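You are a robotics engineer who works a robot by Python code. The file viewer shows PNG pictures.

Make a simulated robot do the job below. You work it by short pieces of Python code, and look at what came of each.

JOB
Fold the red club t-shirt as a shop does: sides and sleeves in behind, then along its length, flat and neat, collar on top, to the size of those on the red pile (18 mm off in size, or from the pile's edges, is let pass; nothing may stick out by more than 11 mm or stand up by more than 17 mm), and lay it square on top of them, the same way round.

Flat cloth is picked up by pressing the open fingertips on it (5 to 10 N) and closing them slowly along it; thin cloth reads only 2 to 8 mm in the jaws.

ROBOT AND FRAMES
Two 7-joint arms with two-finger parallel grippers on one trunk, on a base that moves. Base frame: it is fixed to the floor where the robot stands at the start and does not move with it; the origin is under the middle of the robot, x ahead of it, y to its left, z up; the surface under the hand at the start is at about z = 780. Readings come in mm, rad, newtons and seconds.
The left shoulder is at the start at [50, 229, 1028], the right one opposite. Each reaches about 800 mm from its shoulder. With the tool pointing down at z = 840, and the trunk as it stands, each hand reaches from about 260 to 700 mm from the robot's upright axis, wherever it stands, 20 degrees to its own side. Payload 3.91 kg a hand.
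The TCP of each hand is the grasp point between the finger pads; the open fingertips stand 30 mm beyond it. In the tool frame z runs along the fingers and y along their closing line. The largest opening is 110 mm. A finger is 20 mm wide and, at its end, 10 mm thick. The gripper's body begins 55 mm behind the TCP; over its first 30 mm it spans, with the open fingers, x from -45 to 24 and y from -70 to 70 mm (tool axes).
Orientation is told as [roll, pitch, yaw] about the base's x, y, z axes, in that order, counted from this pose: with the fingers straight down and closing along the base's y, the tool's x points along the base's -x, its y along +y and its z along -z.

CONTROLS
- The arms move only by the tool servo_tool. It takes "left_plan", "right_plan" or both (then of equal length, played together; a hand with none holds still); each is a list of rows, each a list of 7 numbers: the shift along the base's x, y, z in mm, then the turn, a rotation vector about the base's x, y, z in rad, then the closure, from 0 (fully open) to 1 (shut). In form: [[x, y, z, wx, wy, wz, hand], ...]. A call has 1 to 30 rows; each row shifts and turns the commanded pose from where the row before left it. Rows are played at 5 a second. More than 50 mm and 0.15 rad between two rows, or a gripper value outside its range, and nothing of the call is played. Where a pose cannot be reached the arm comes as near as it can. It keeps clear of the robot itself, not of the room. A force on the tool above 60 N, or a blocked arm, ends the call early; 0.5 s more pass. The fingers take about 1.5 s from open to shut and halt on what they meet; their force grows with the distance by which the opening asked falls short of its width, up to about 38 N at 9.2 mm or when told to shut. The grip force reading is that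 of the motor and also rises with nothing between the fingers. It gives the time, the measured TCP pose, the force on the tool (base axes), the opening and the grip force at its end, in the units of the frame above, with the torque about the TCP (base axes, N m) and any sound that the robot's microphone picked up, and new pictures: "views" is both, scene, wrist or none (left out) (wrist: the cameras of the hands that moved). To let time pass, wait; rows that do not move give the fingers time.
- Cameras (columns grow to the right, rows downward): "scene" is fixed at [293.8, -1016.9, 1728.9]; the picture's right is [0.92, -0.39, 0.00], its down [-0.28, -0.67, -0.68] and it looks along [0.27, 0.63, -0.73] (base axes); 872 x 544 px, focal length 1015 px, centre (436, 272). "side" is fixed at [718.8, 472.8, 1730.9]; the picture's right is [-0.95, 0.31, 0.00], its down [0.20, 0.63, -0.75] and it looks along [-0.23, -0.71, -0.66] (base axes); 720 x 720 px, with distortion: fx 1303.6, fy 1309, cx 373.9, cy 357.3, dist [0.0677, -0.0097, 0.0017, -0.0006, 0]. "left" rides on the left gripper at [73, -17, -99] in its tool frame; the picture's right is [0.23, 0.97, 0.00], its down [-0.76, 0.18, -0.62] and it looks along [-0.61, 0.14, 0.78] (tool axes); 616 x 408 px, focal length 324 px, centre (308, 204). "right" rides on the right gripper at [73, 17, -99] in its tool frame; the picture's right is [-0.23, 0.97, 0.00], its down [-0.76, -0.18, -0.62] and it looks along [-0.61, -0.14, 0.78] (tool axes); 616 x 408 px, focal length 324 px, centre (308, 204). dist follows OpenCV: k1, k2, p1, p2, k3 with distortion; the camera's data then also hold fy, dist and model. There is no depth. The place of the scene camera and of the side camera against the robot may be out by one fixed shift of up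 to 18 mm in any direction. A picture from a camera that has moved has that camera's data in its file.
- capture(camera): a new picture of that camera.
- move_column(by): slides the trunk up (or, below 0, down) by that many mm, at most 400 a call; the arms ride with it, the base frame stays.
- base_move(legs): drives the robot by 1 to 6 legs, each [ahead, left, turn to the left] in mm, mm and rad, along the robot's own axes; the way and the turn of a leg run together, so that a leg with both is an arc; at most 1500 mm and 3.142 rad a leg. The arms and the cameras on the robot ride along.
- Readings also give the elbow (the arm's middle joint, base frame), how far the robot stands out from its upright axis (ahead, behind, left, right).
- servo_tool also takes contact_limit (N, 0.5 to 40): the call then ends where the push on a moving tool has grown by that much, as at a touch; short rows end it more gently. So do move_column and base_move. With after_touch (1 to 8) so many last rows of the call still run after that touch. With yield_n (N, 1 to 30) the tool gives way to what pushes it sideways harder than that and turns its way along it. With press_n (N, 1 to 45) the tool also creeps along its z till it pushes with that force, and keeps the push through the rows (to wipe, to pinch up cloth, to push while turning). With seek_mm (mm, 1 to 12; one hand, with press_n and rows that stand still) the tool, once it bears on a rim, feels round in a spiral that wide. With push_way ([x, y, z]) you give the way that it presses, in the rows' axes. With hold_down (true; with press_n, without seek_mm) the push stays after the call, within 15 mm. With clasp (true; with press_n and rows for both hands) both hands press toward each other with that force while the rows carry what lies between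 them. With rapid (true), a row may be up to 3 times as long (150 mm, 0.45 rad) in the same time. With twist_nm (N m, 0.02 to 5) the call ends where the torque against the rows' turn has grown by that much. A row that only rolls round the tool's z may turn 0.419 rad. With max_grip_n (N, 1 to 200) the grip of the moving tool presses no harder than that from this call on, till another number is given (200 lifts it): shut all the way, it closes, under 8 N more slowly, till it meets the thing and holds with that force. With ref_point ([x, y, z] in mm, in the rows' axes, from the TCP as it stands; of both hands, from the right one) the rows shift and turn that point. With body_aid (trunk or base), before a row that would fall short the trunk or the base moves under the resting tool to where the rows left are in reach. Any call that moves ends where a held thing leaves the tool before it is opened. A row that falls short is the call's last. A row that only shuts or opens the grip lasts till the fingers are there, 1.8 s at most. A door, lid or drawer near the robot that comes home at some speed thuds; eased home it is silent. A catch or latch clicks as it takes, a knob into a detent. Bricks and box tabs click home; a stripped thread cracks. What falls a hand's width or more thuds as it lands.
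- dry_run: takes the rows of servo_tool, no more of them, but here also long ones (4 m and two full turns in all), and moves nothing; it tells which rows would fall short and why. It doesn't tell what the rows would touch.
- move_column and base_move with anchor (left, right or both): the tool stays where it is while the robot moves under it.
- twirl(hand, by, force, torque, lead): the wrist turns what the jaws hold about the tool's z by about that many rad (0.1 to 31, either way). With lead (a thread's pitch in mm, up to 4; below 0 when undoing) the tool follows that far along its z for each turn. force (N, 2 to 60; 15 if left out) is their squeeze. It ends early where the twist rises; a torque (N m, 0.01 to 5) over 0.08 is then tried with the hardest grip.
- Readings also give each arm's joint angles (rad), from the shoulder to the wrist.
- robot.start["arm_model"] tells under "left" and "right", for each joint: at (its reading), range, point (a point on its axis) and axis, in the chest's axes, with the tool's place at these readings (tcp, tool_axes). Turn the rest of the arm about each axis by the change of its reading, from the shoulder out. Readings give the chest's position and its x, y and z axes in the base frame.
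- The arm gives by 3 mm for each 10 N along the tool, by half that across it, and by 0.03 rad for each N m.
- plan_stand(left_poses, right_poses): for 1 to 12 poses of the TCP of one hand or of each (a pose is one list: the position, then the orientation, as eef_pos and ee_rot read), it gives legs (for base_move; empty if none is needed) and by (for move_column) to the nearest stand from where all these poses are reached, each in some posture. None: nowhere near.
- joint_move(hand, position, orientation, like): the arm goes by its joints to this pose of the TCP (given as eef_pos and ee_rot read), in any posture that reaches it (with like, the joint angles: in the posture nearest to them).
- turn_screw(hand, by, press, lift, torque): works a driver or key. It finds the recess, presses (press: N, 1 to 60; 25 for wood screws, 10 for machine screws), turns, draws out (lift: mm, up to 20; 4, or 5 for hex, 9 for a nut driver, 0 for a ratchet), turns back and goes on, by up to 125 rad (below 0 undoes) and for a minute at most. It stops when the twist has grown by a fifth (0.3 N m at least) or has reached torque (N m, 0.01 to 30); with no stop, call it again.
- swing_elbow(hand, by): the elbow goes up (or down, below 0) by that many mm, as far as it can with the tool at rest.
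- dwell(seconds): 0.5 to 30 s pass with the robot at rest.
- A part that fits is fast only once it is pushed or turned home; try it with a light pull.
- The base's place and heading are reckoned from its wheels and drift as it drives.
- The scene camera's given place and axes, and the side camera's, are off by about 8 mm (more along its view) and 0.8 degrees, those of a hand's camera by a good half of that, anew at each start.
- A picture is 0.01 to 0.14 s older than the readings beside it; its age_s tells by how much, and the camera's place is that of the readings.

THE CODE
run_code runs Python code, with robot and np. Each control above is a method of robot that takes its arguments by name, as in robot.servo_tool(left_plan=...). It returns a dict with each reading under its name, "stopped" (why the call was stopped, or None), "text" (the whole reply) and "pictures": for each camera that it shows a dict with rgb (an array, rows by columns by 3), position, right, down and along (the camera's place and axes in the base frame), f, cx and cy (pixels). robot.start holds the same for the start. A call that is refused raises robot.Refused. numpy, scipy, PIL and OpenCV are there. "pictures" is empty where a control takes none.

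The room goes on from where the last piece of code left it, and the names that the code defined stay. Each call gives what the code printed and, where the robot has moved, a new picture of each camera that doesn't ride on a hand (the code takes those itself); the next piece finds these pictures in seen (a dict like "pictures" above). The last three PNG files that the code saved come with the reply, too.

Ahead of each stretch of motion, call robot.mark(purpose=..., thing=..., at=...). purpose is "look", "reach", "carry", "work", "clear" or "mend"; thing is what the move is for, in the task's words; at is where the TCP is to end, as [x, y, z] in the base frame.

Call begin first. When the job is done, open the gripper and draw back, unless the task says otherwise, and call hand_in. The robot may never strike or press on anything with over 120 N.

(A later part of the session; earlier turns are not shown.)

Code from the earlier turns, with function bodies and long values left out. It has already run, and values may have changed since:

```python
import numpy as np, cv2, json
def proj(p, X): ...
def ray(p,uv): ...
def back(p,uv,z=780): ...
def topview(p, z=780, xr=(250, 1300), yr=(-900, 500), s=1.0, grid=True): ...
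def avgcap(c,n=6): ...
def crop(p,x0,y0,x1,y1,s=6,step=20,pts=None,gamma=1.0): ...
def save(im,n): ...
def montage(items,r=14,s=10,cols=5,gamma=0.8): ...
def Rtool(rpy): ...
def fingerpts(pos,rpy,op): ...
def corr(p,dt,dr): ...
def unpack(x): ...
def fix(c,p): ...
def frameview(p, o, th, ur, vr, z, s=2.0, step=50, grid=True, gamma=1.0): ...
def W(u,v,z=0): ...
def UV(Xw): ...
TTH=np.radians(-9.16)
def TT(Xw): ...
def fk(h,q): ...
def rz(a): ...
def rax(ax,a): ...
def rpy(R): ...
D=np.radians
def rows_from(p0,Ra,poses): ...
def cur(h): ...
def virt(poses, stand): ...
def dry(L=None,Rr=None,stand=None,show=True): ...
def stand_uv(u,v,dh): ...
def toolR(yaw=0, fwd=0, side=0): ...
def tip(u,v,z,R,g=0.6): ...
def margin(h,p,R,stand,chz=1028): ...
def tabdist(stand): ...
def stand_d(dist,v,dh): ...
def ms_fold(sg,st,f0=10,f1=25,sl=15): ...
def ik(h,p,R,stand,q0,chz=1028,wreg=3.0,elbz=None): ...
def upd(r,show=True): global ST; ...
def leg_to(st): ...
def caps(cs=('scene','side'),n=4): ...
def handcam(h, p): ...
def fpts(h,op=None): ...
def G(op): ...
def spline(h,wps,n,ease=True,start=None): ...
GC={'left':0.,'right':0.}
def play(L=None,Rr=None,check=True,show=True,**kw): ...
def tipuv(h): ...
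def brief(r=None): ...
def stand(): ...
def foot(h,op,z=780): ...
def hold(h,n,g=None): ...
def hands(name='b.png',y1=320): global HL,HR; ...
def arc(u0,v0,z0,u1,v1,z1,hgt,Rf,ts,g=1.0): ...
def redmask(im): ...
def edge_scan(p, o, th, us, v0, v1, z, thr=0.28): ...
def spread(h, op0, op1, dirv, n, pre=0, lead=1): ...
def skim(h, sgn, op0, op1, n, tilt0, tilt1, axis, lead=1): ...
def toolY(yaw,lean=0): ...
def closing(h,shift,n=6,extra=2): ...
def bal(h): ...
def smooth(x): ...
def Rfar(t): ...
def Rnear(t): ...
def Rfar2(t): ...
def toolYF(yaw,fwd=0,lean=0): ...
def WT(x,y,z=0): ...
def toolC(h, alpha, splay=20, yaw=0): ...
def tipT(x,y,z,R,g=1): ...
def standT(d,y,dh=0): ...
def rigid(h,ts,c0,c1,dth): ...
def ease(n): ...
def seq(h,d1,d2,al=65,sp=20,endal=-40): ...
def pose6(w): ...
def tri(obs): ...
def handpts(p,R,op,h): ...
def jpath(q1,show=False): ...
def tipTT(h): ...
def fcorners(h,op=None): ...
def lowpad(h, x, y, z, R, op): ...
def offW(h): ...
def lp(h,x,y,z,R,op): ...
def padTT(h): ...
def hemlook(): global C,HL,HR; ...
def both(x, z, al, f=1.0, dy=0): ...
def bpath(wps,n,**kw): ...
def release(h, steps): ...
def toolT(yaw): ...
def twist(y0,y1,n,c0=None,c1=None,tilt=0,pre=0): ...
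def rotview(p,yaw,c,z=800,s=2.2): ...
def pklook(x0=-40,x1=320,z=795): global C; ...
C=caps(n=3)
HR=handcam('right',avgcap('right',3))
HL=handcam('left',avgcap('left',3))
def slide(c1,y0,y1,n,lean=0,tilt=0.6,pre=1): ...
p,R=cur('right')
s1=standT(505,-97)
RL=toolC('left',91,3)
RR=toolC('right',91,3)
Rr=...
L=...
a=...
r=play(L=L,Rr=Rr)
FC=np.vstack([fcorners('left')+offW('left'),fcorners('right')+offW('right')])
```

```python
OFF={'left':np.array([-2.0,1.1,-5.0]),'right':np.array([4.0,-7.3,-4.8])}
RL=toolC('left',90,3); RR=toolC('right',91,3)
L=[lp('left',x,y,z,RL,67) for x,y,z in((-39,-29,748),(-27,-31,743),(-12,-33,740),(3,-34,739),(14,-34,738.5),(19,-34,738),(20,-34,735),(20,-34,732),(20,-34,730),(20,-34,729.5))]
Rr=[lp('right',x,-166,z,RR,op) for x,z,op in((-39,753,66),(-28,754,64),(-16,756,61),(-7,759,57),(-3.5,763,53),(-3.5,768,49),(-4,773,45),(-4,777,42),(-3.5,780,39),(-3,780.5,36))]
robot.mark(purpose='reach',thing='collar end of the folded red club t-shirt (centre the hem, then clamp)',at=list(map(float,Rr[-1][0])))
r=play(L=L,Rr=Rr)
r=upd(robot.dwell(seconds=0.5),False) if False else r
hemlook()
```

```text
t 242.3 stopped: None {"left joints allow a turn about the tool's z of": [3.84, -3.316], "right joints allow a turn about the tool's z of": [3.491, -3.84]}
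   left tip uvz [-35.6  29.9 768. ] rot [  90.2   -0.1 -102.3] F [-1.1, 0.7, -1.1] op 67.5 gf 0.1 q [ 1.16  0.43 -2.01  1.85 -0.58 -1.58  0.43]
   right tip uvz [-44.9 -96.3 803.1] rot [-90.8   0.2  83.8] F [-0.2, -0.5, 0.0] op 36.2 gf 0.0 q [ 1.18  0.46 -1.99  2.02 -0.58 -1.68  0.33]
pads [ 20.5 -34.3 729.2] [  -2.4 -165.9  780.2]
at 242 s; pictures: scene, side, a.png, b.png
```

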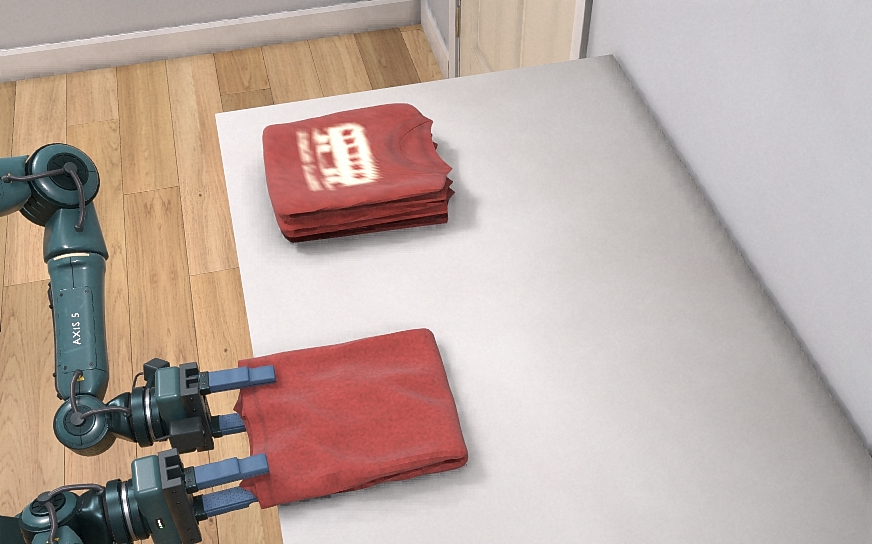

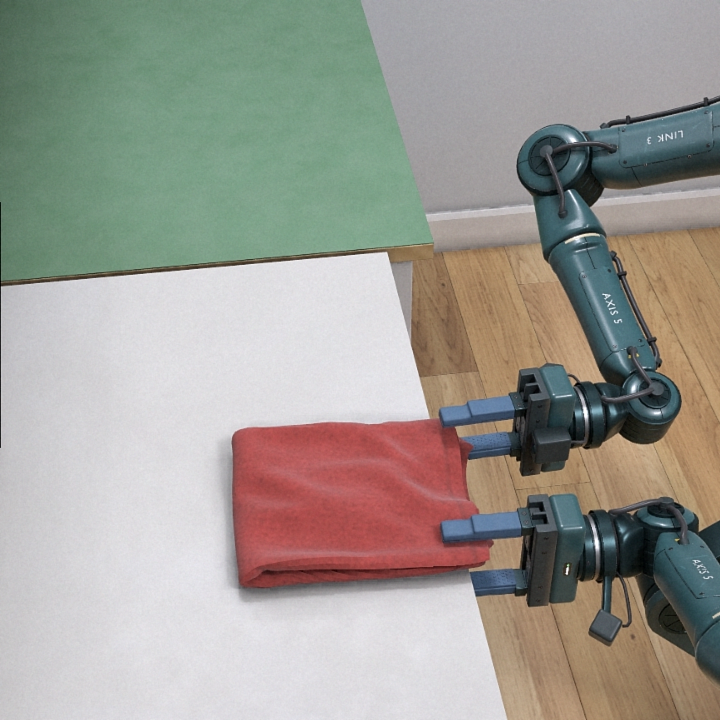

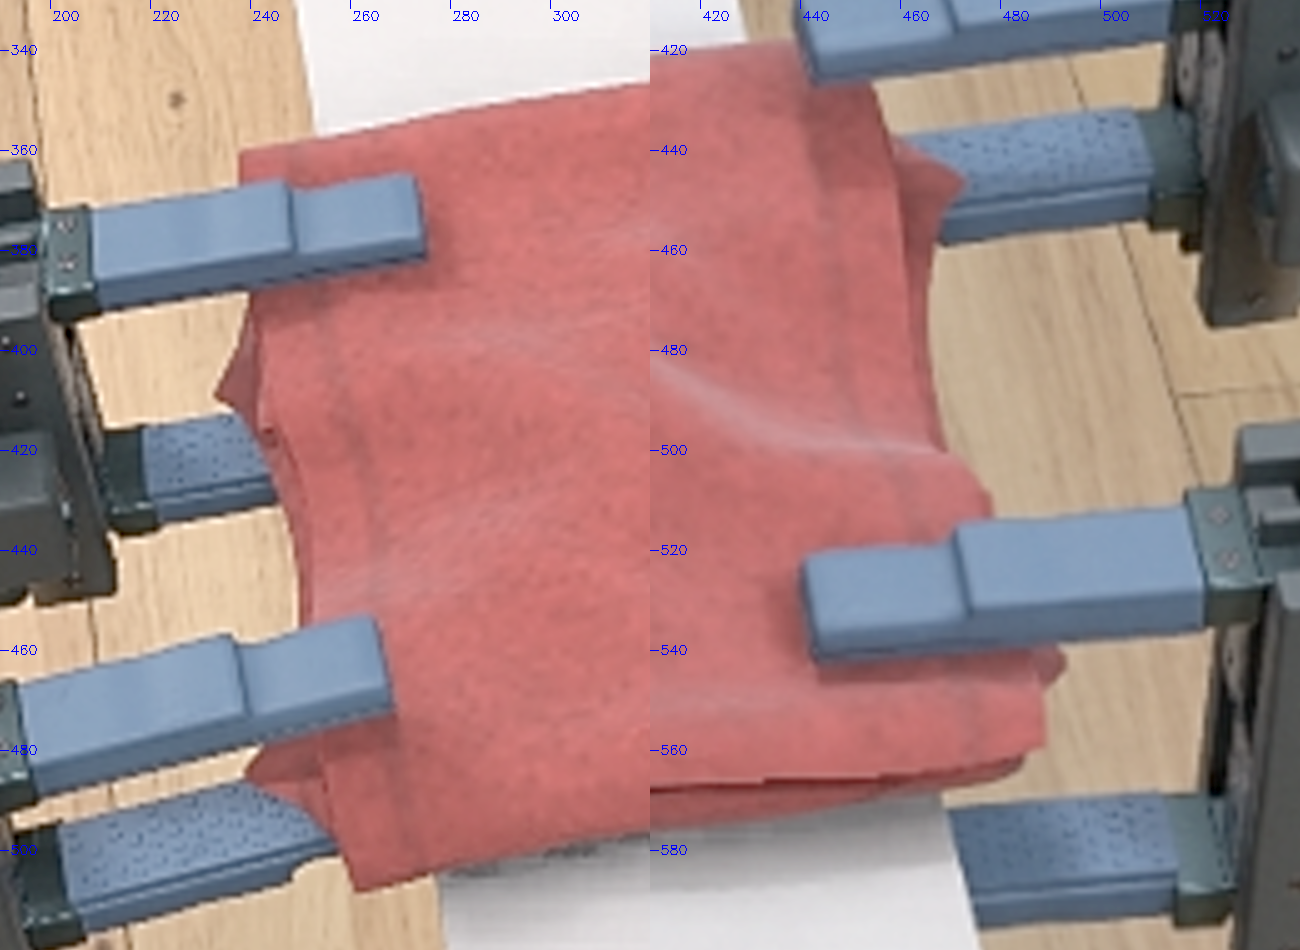

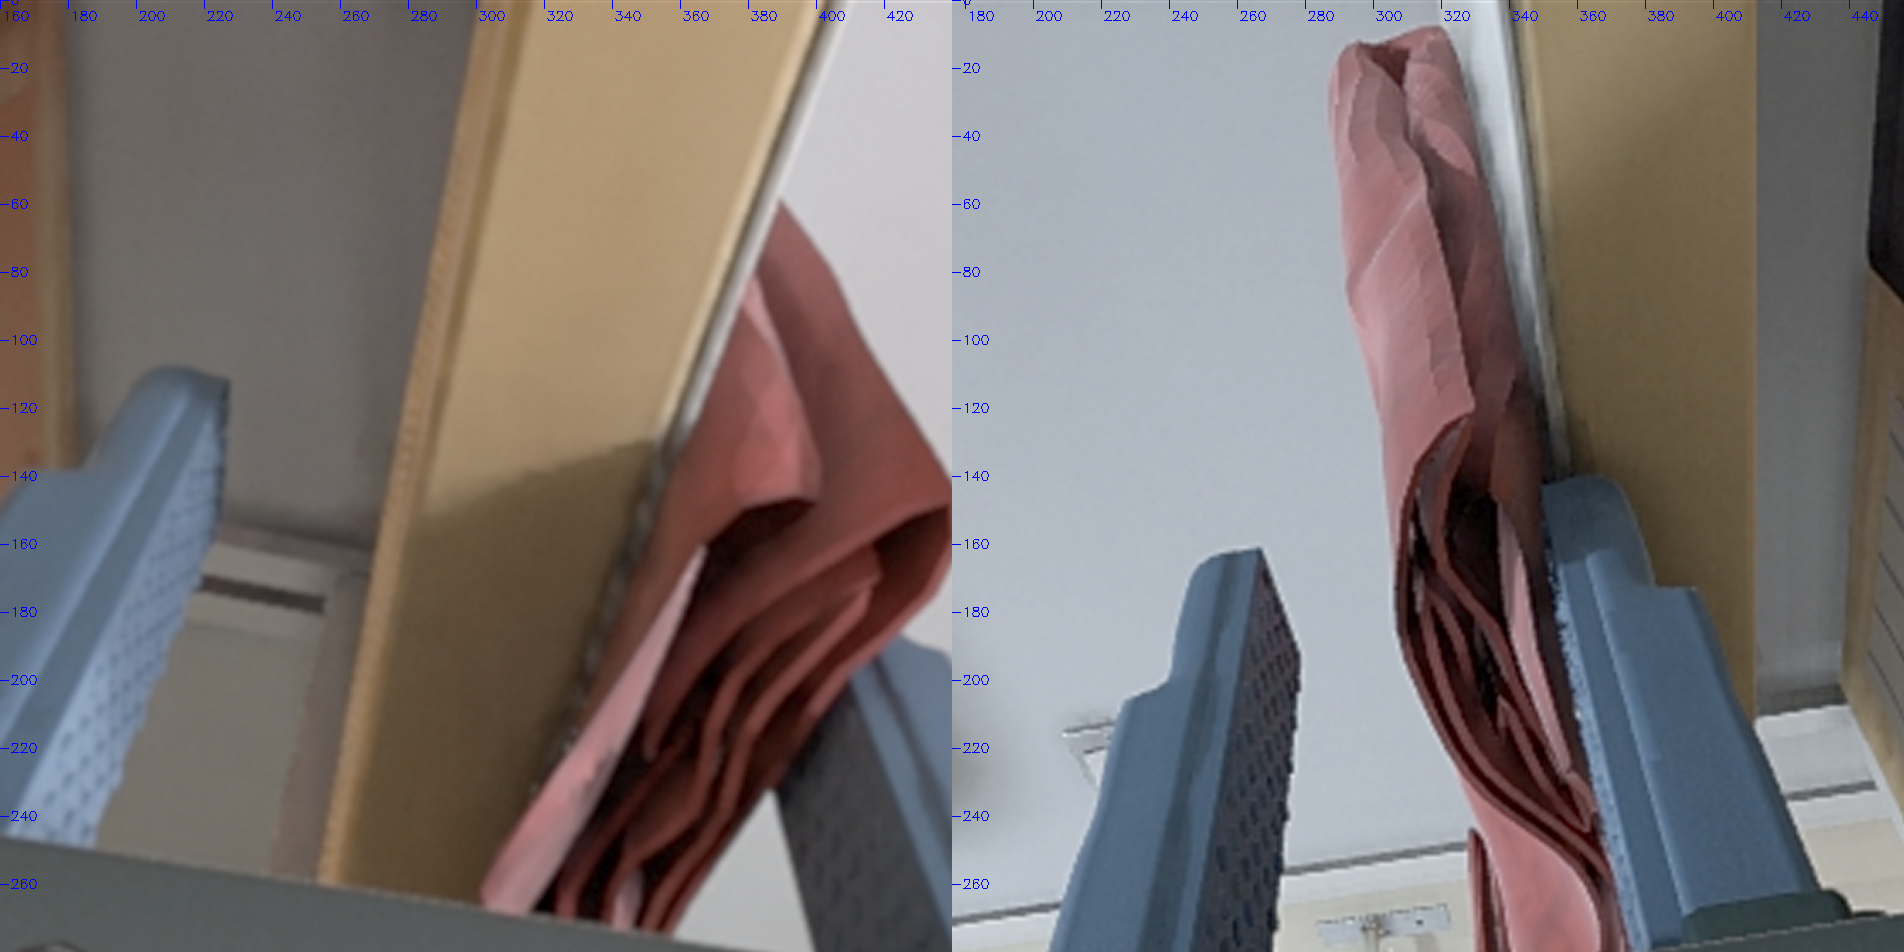

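```python
HR0=HR
L=[lp('left',20,y,z,RL,67) for y,z in((-34,727.5),(-34,726.3),(-32.5,726.3),(-30,726.3),(-27.8,726.3),(-27,726.3))]
r=play(L=L)
hemlook()
save(np.hstack([crop(p_,280,90,390,270,6,10,gamma=0.6) for p_ in(HR0,HR)]),'c.png')
```

```text
t 243.8 stopped: None {"left joints allow a turn about the tool's z of": [3.84, -3.316]}
   left tip uvz [-36.9  37.5 765.1] rot [  90.    -0.1 -102. ] F [-1.0, 0.0, -1.2] op 67.5 gf 0.2 q [ 1.15  0.45 -2.01  1.86 -0.59 -1.58  0.44]
   right tip uvz [-45.1 -96.4 802.9] rot [-90.8   0.2  83.8] F [-0.2, -0.4, 0.0] op 36.2 gf 0.0 q [ 1.18  0.46 -1.99  2.02 -0.58 -1.68  0.33]
pads [ 20.3 -26.6 726.4] [  -2.6 -165.9  780. ]
at 244 s; pictures: scene, side, a.png, b.png, c.png
```

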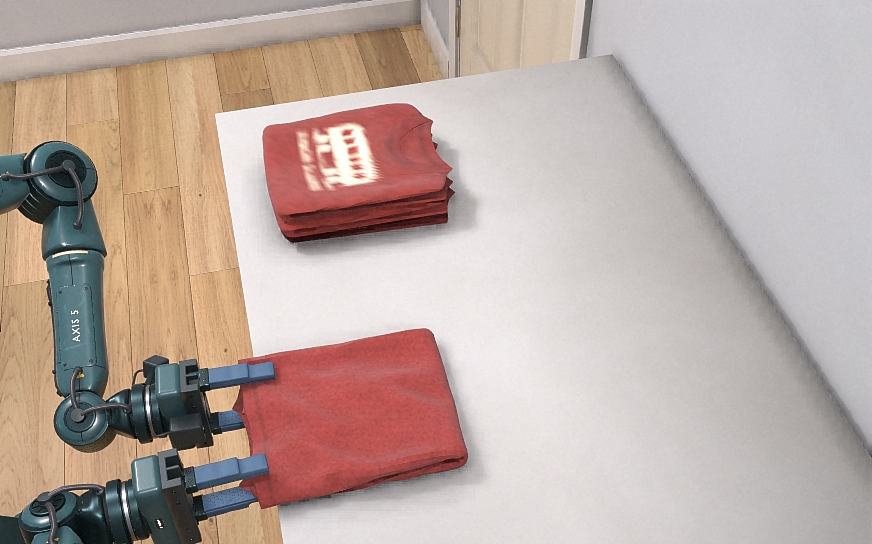

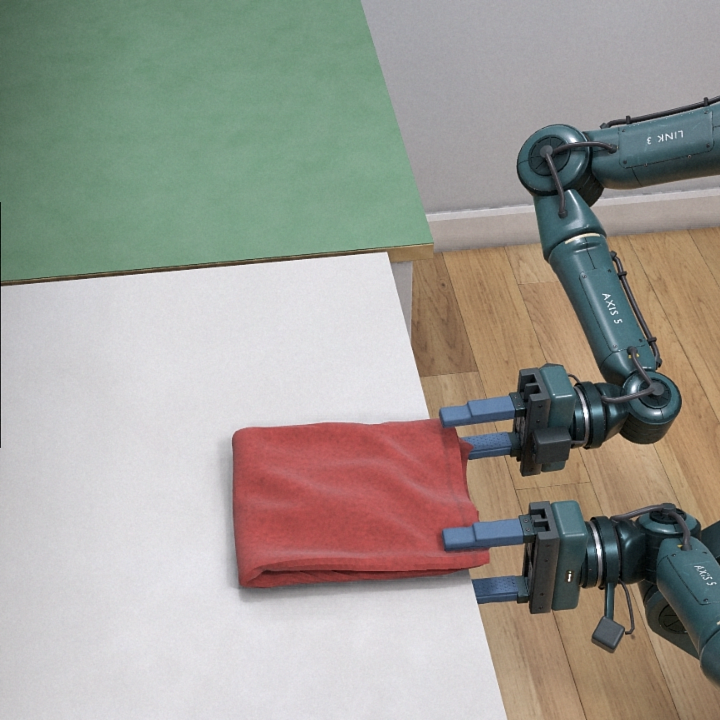

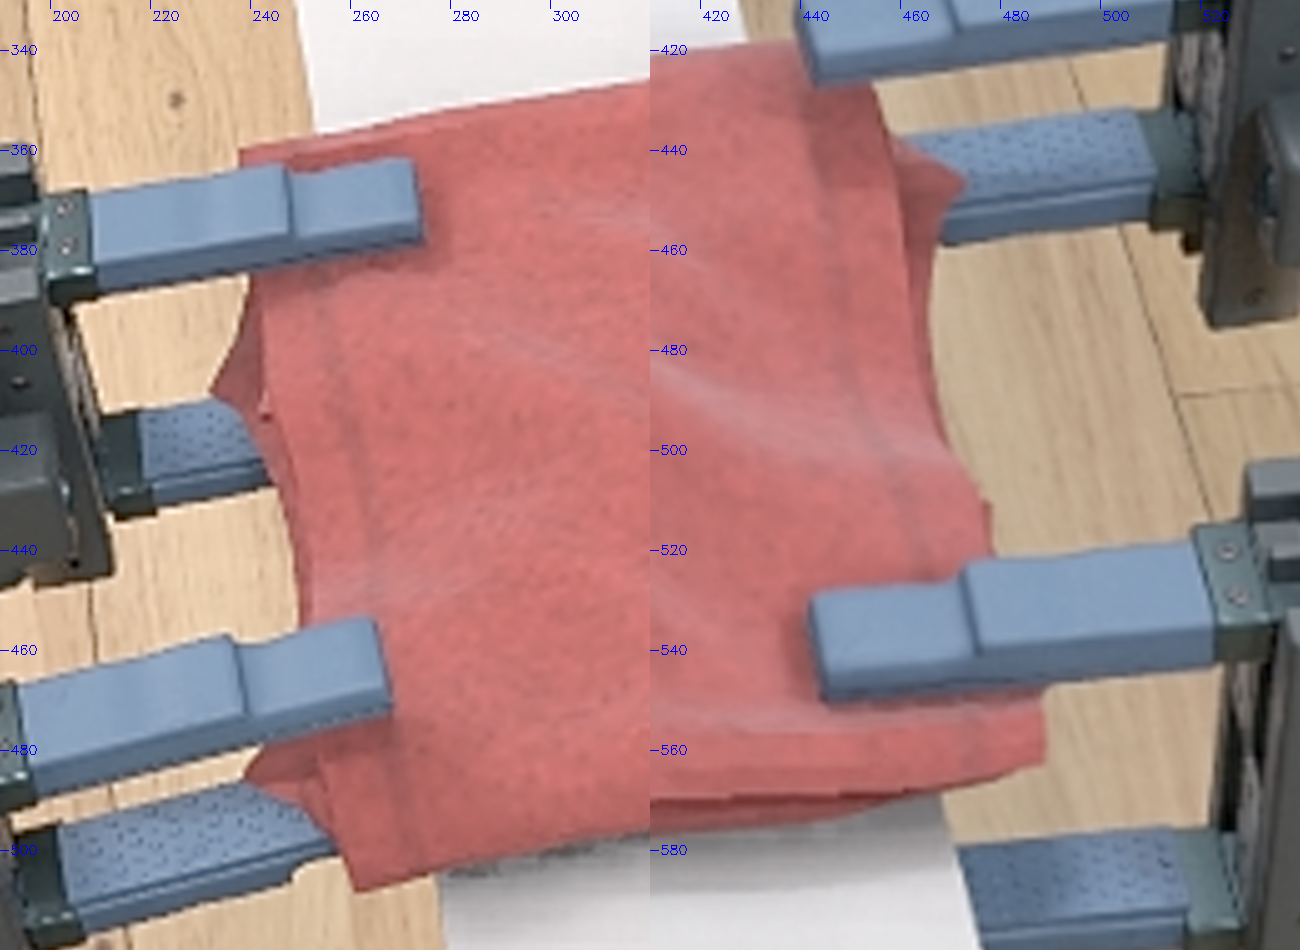

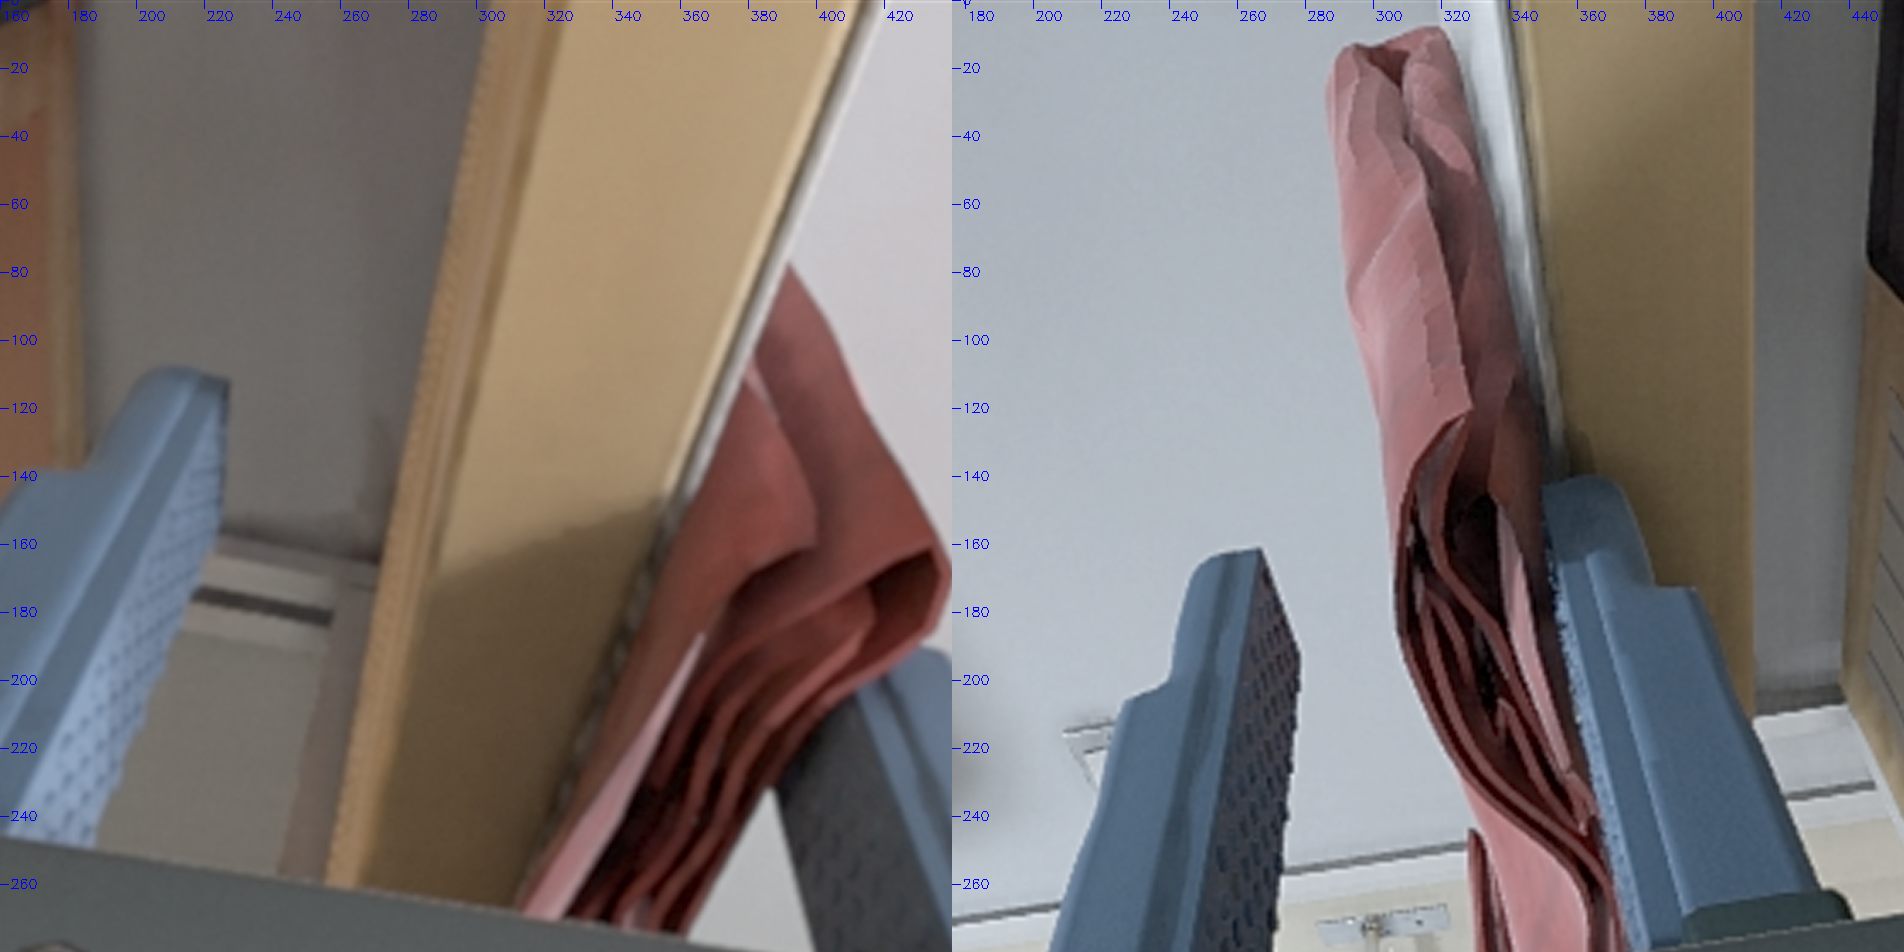

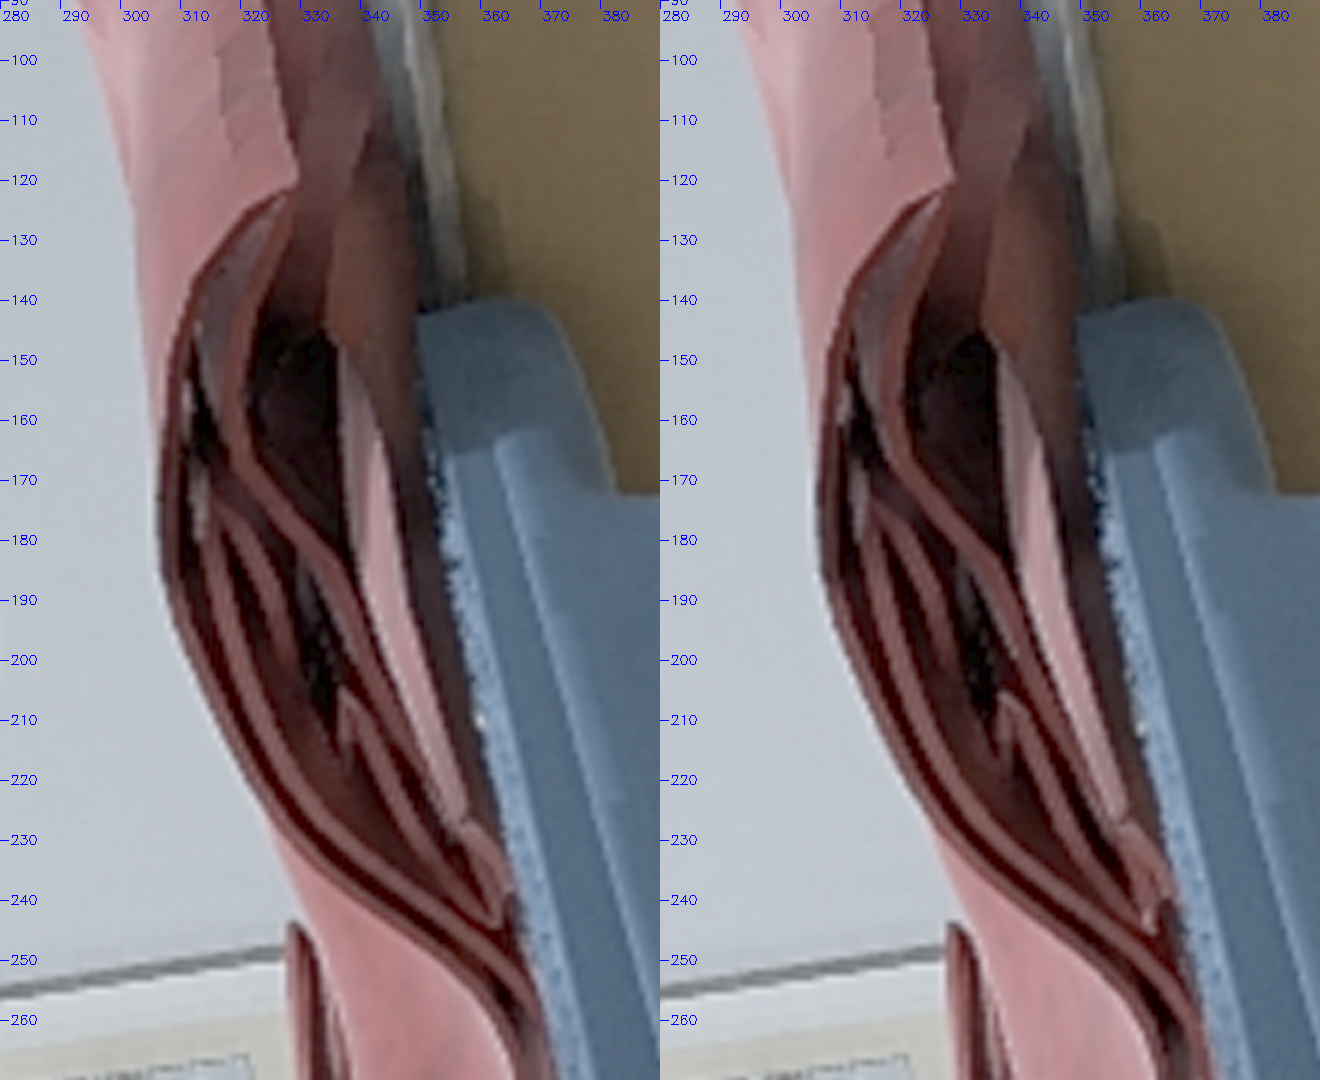

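```python
def onplane(p,uv,x):
    o=TT(p['position']); X=TT(np.ravel(back(p,np.array(uv,float),o[2]+50 if False else 0))) if False else None
    d=np.array(p['along'])+np.array(p['right'])*(uv[0]-p['cx'])/p['f']+np.array(p['down'])*(uv[1]-p['cy'])/p['f']
    d=rz(-TTH)@d; return o+d*(x-o[0])/d[0]
for nm,p,uv in(('R hem',HR,(328.5,121)),('R shoulder',HR,(333,146)),('L hem',HL,(438,165)),('L shoulder',HL,(399,161))):
    print(nm,[onplane(p,uv,x).round(1) for x in(-16,-19)])
pklook(-60,240,790)
```

```text
R hem [array([ -16. , -184.5,  793.1]), array([ -19. , -186.1,  793. ])]
R shoulder [array([ -16. , -173.1,  793.4]), array([ -19. , -174.9,  793.3])]
L hem [array([-16. ,  -0. , 800.9]), array([-19. ,   1.7, 799.1])]
L shoulder [array([-16. ,  -1.5, 788.6]), array([-19. ,   0.2, 787.3])]
at 244 s; pictures: a.png, b.png
```

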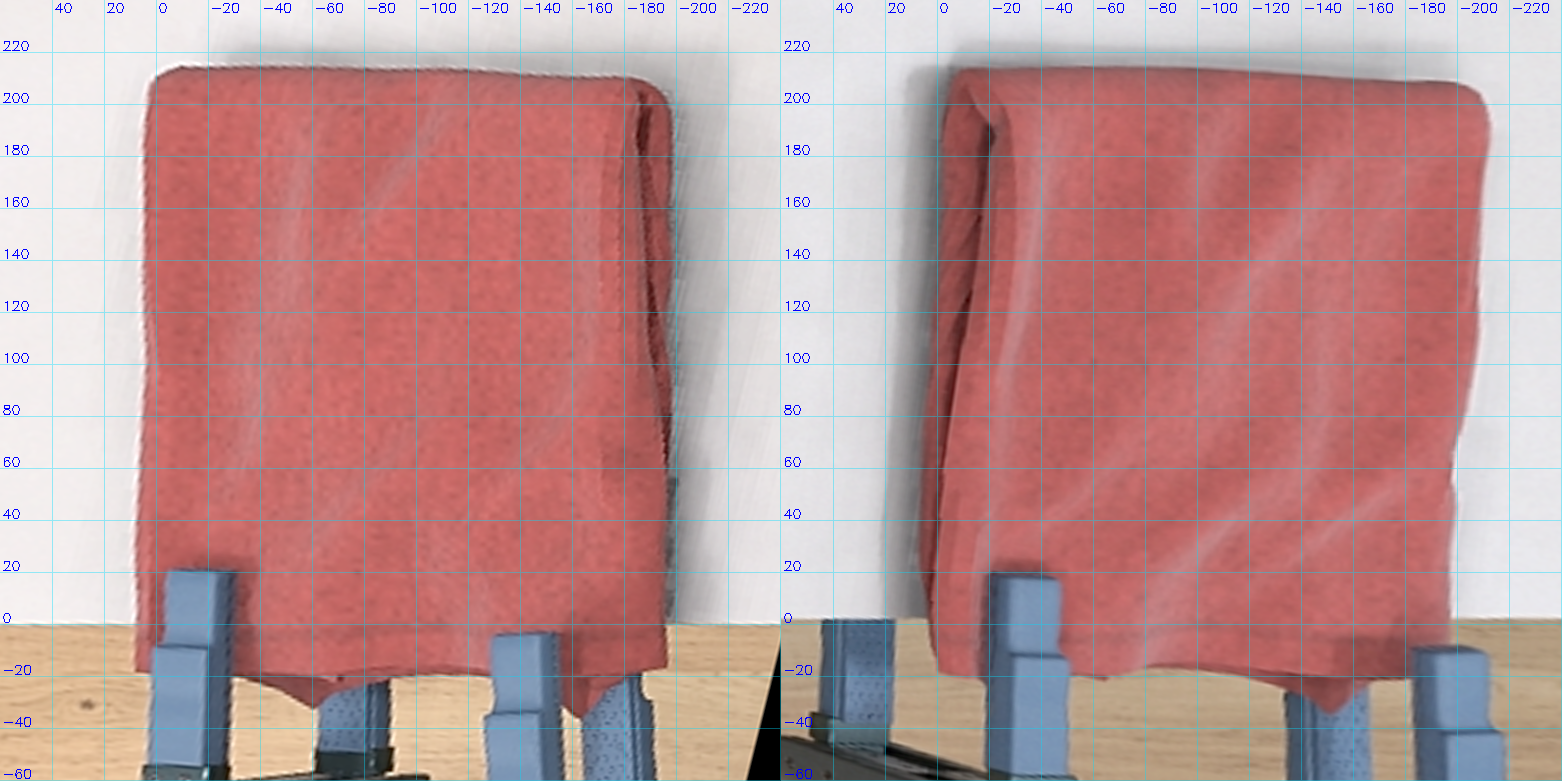

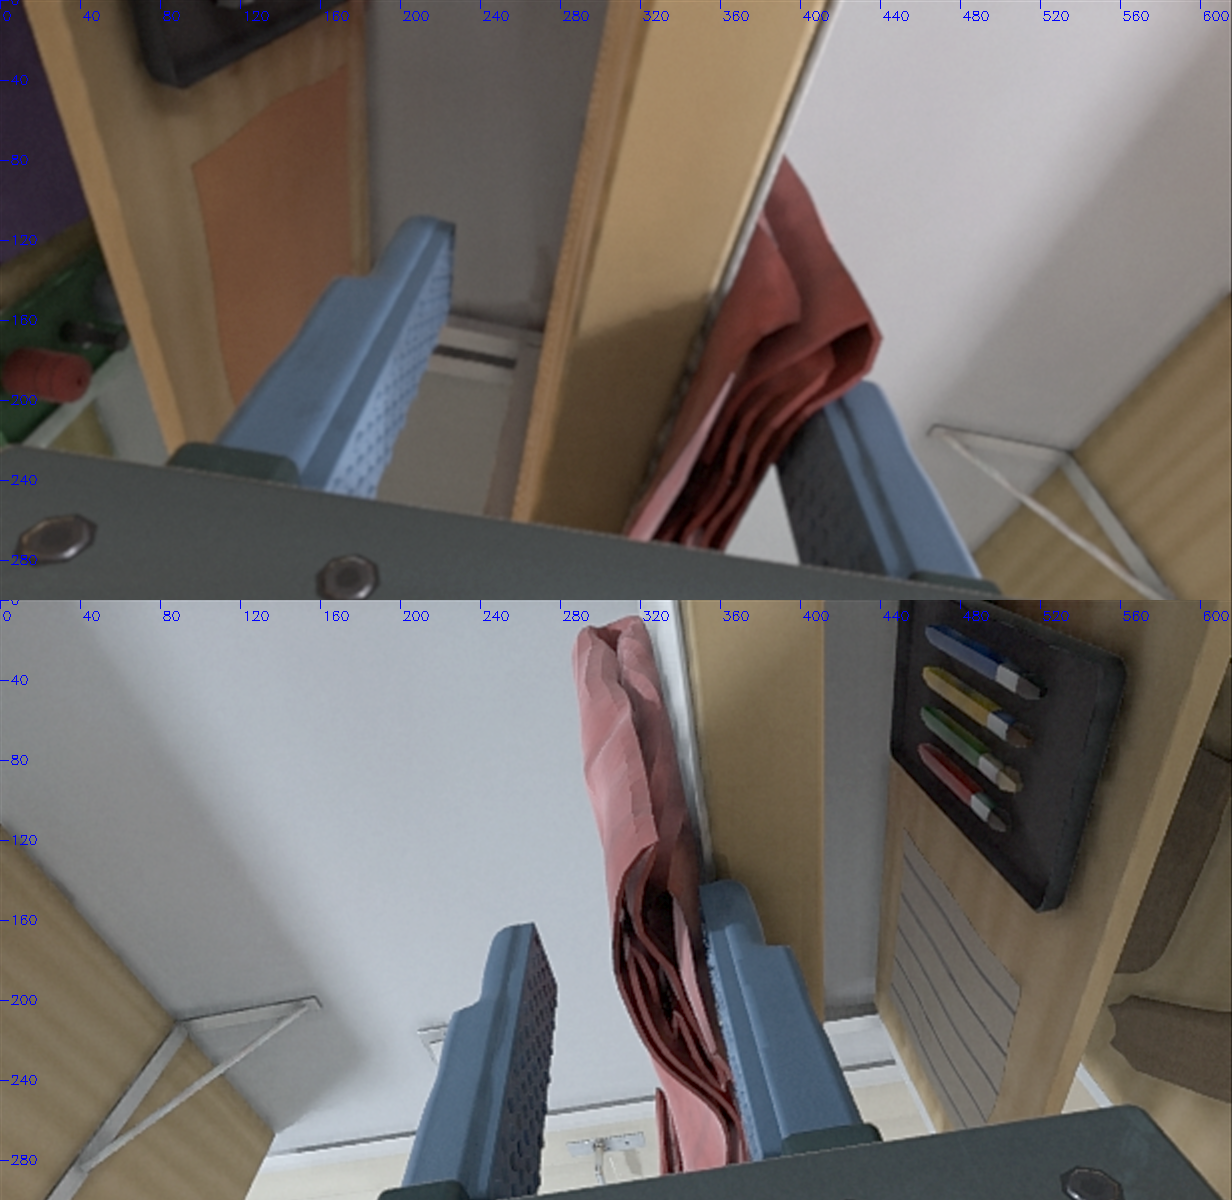

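```python
L=[lp('left',20,y,725.8,RL,67) for y in(-25.5,-23.5,-21.5,-20.5)]
r=play(L=L)
hemlook()
save(np.hstack([crop(p_,280,90,390,270,6,10,gamma=0.6) for p_ in(HR0,HR)]),'c.png')
```

```text
t 244.9 stopped: None {"left joints allow a turn about the tool's z of": [3.84, -3.316]}
   left tip uvz [-38.4  43.7 764.4] rot [  90.    -0.1 -102. ] F [-1.4, 0.4, -1.2] op 67.5 gf 0.4 q [ 1.15  0.47 -2.01  1.87 -0.6  -1.57  0.44]
   right tip uvz [-45.1 -96.3 802.9] rot [-90.8   0.2  83.8] F [-0.2, -0.5, 0.0] op 36.2 gf 0.1 q [ 1.18  0.46 -1.99  2.02 -0.58 -1.68  0.33]
pads [ 19.7 -20.2 725.7] [  -2.6 -165.8  780. ]
at 245 s; pictures: scene, side, a.png, b.png, c.png
```

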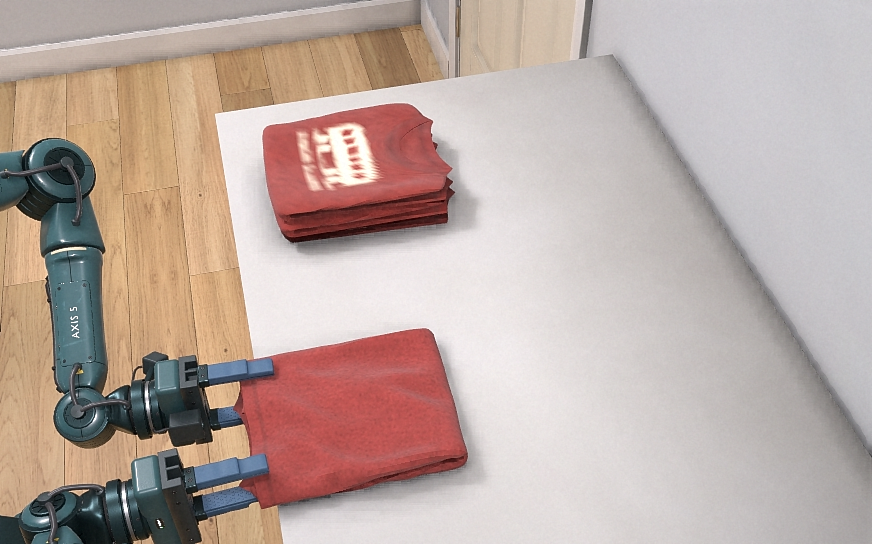

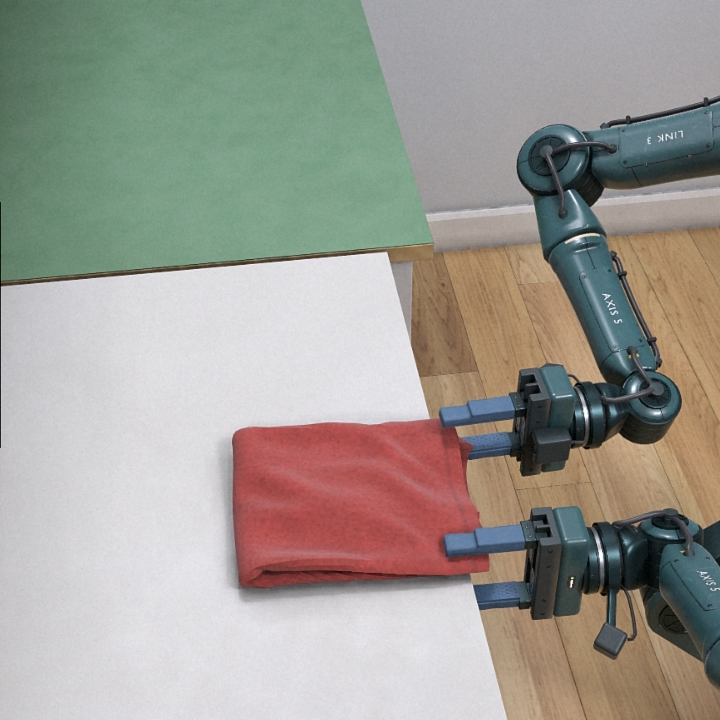

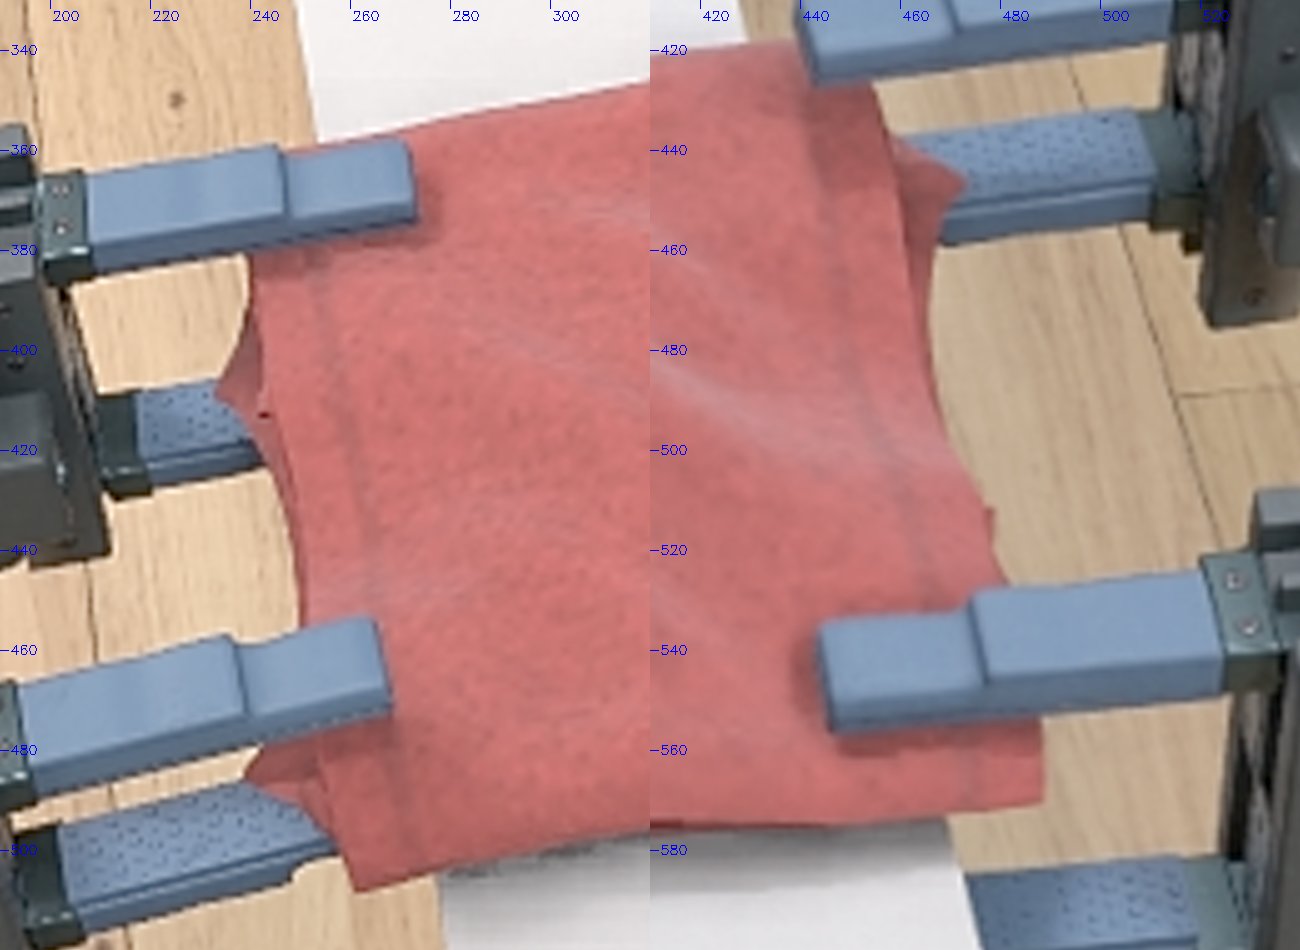

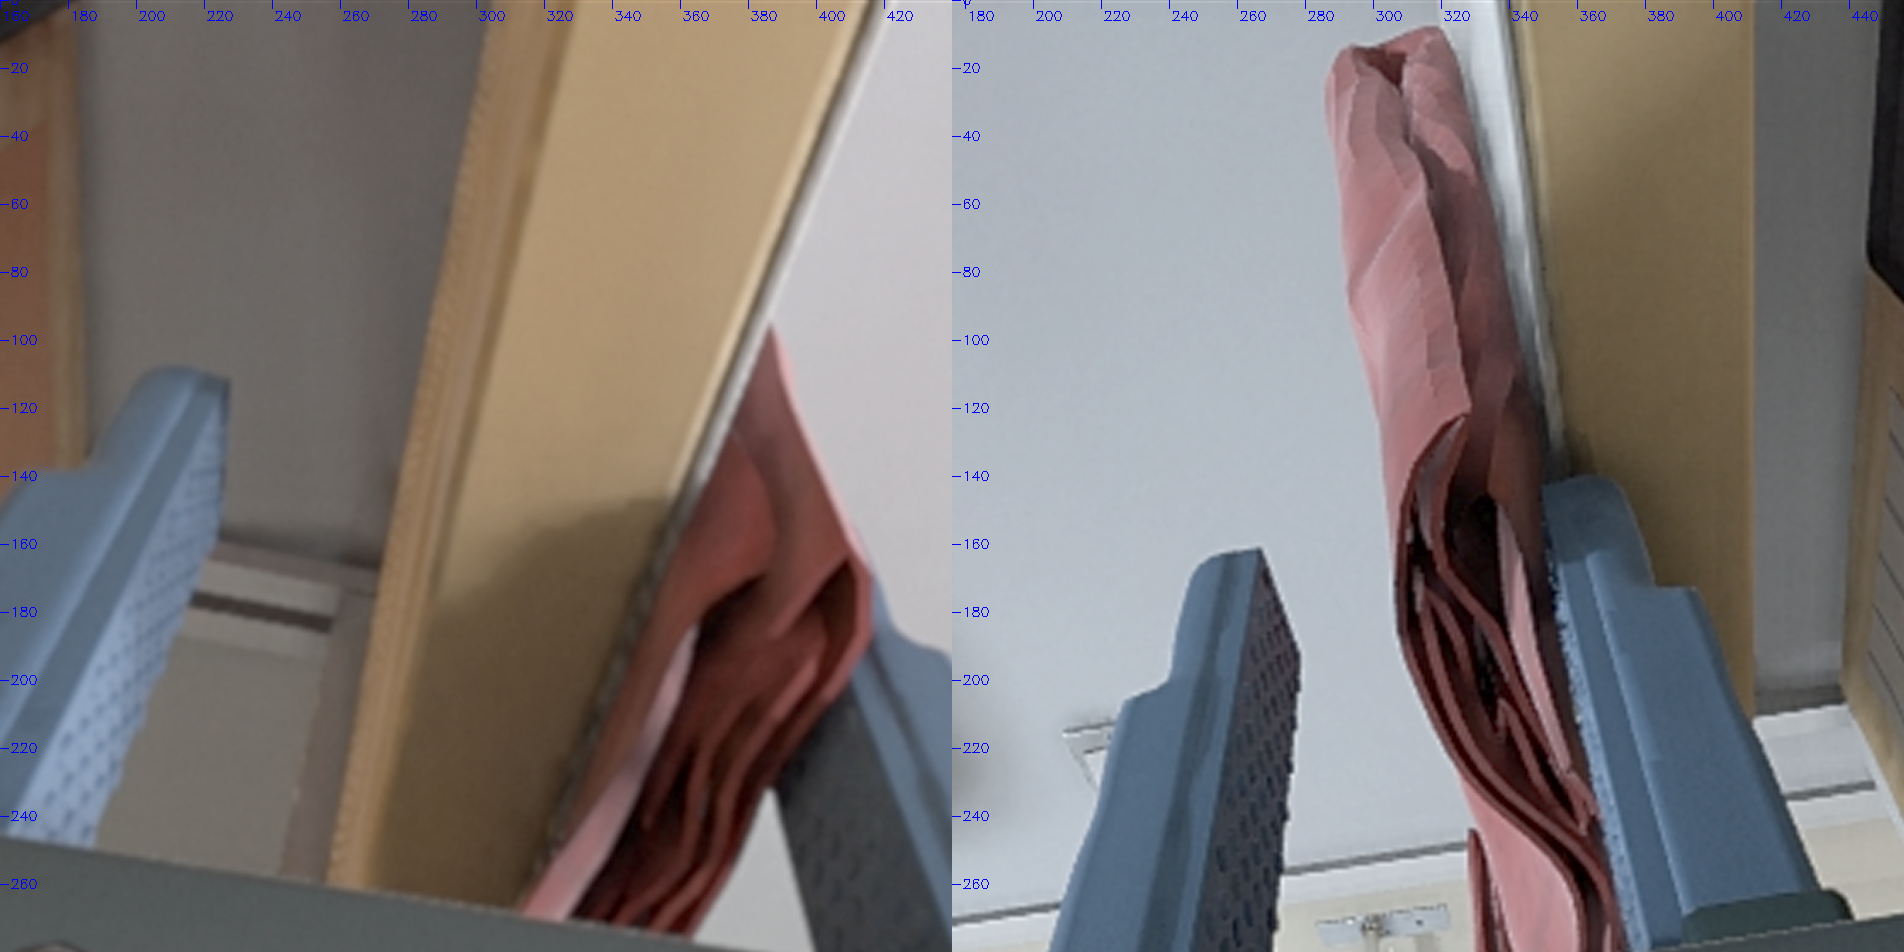

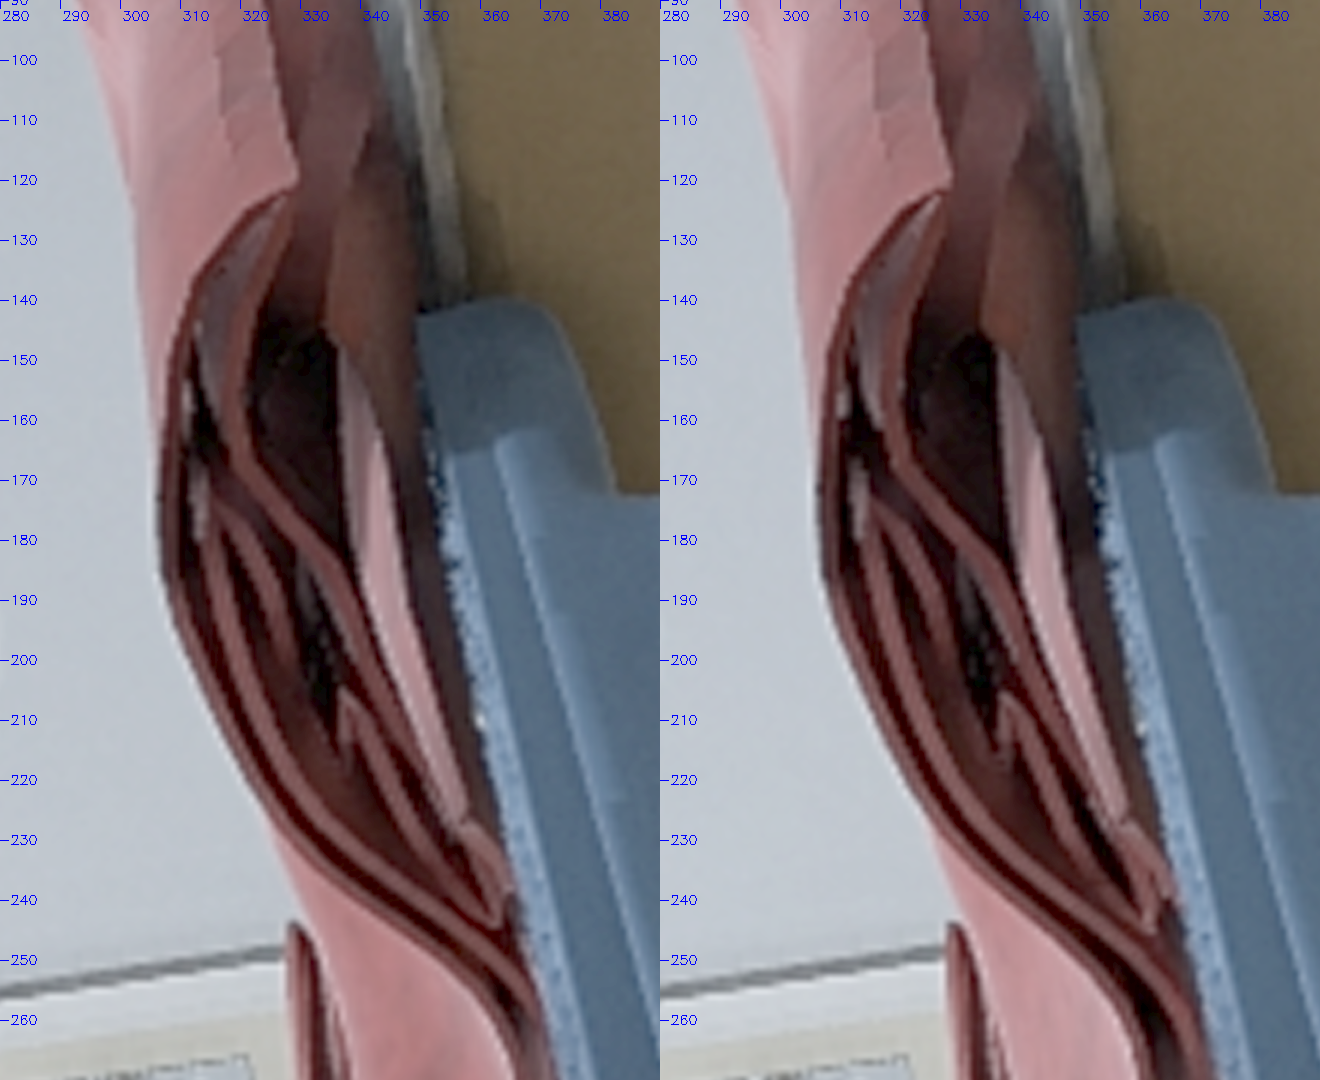

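```python
def rollR(phi): return rax(RR[:,2],D(phi))@RR
print((rz(-TTH)@rollR(22)[:,1]).round(2))
n_=rz(-TTH)@rollR(22)[:,1]; n_=n_*np.sign(n_[2]); sg=1 if n_[1]<0 else -1
seqs=[(7,779.5,34),(14,778.8,31),(20,778.5,27),(22,778.5,22),(22,778.8,17),(22,779.2,13),(22,779.5,9),(18,780,8),(11,780.5,8),(4,781,8),(0,781,8)]
Rr=[lp('right',-3,-165.5,z,rollR(sg*ph),op) for ph,z,op in seqs]
for i in range(6,len(Rr)): Rr[i]=(Rr[i][0],Rr[i][1],1.0)
r=play(Rr=Rr)
hemlook()
save(np.hstack([crop(p_,250,90,390,270,5,10,gamma=0.6) for p_ in(HR0,HR)]),'c.png')
```

```text
[-0.    0.37 -0.93]
t 247.8 stopped: None {"right joints allow a turn about the tool's z of": [3.316, -3.84]}
   left tip uvz [-38.4  43.4 764.5] rot [  90.    -0.1 -102. ] F [-1.4, 0.5, -1.6] op 67.5 gf 0.6 q [ 1.15  0.47 -2.01  1.87 -0.6  -1.57  0.44]
   right tip uvz [-45.6 -96.5 790.6] rot [-91.   -0.1  83.8] F [-0.4, -0.3, 0.1] op 7.0 gf 11.8 q [ 1.16  0.45 -2.01  1.99 -0.6  -1.68  0.36]
pads [ 19.7 -20.5 725.8] [  -3.3 -165.9  782.3]
at 248 s; pictures: scene, side, a.png, b.png, c.png
```

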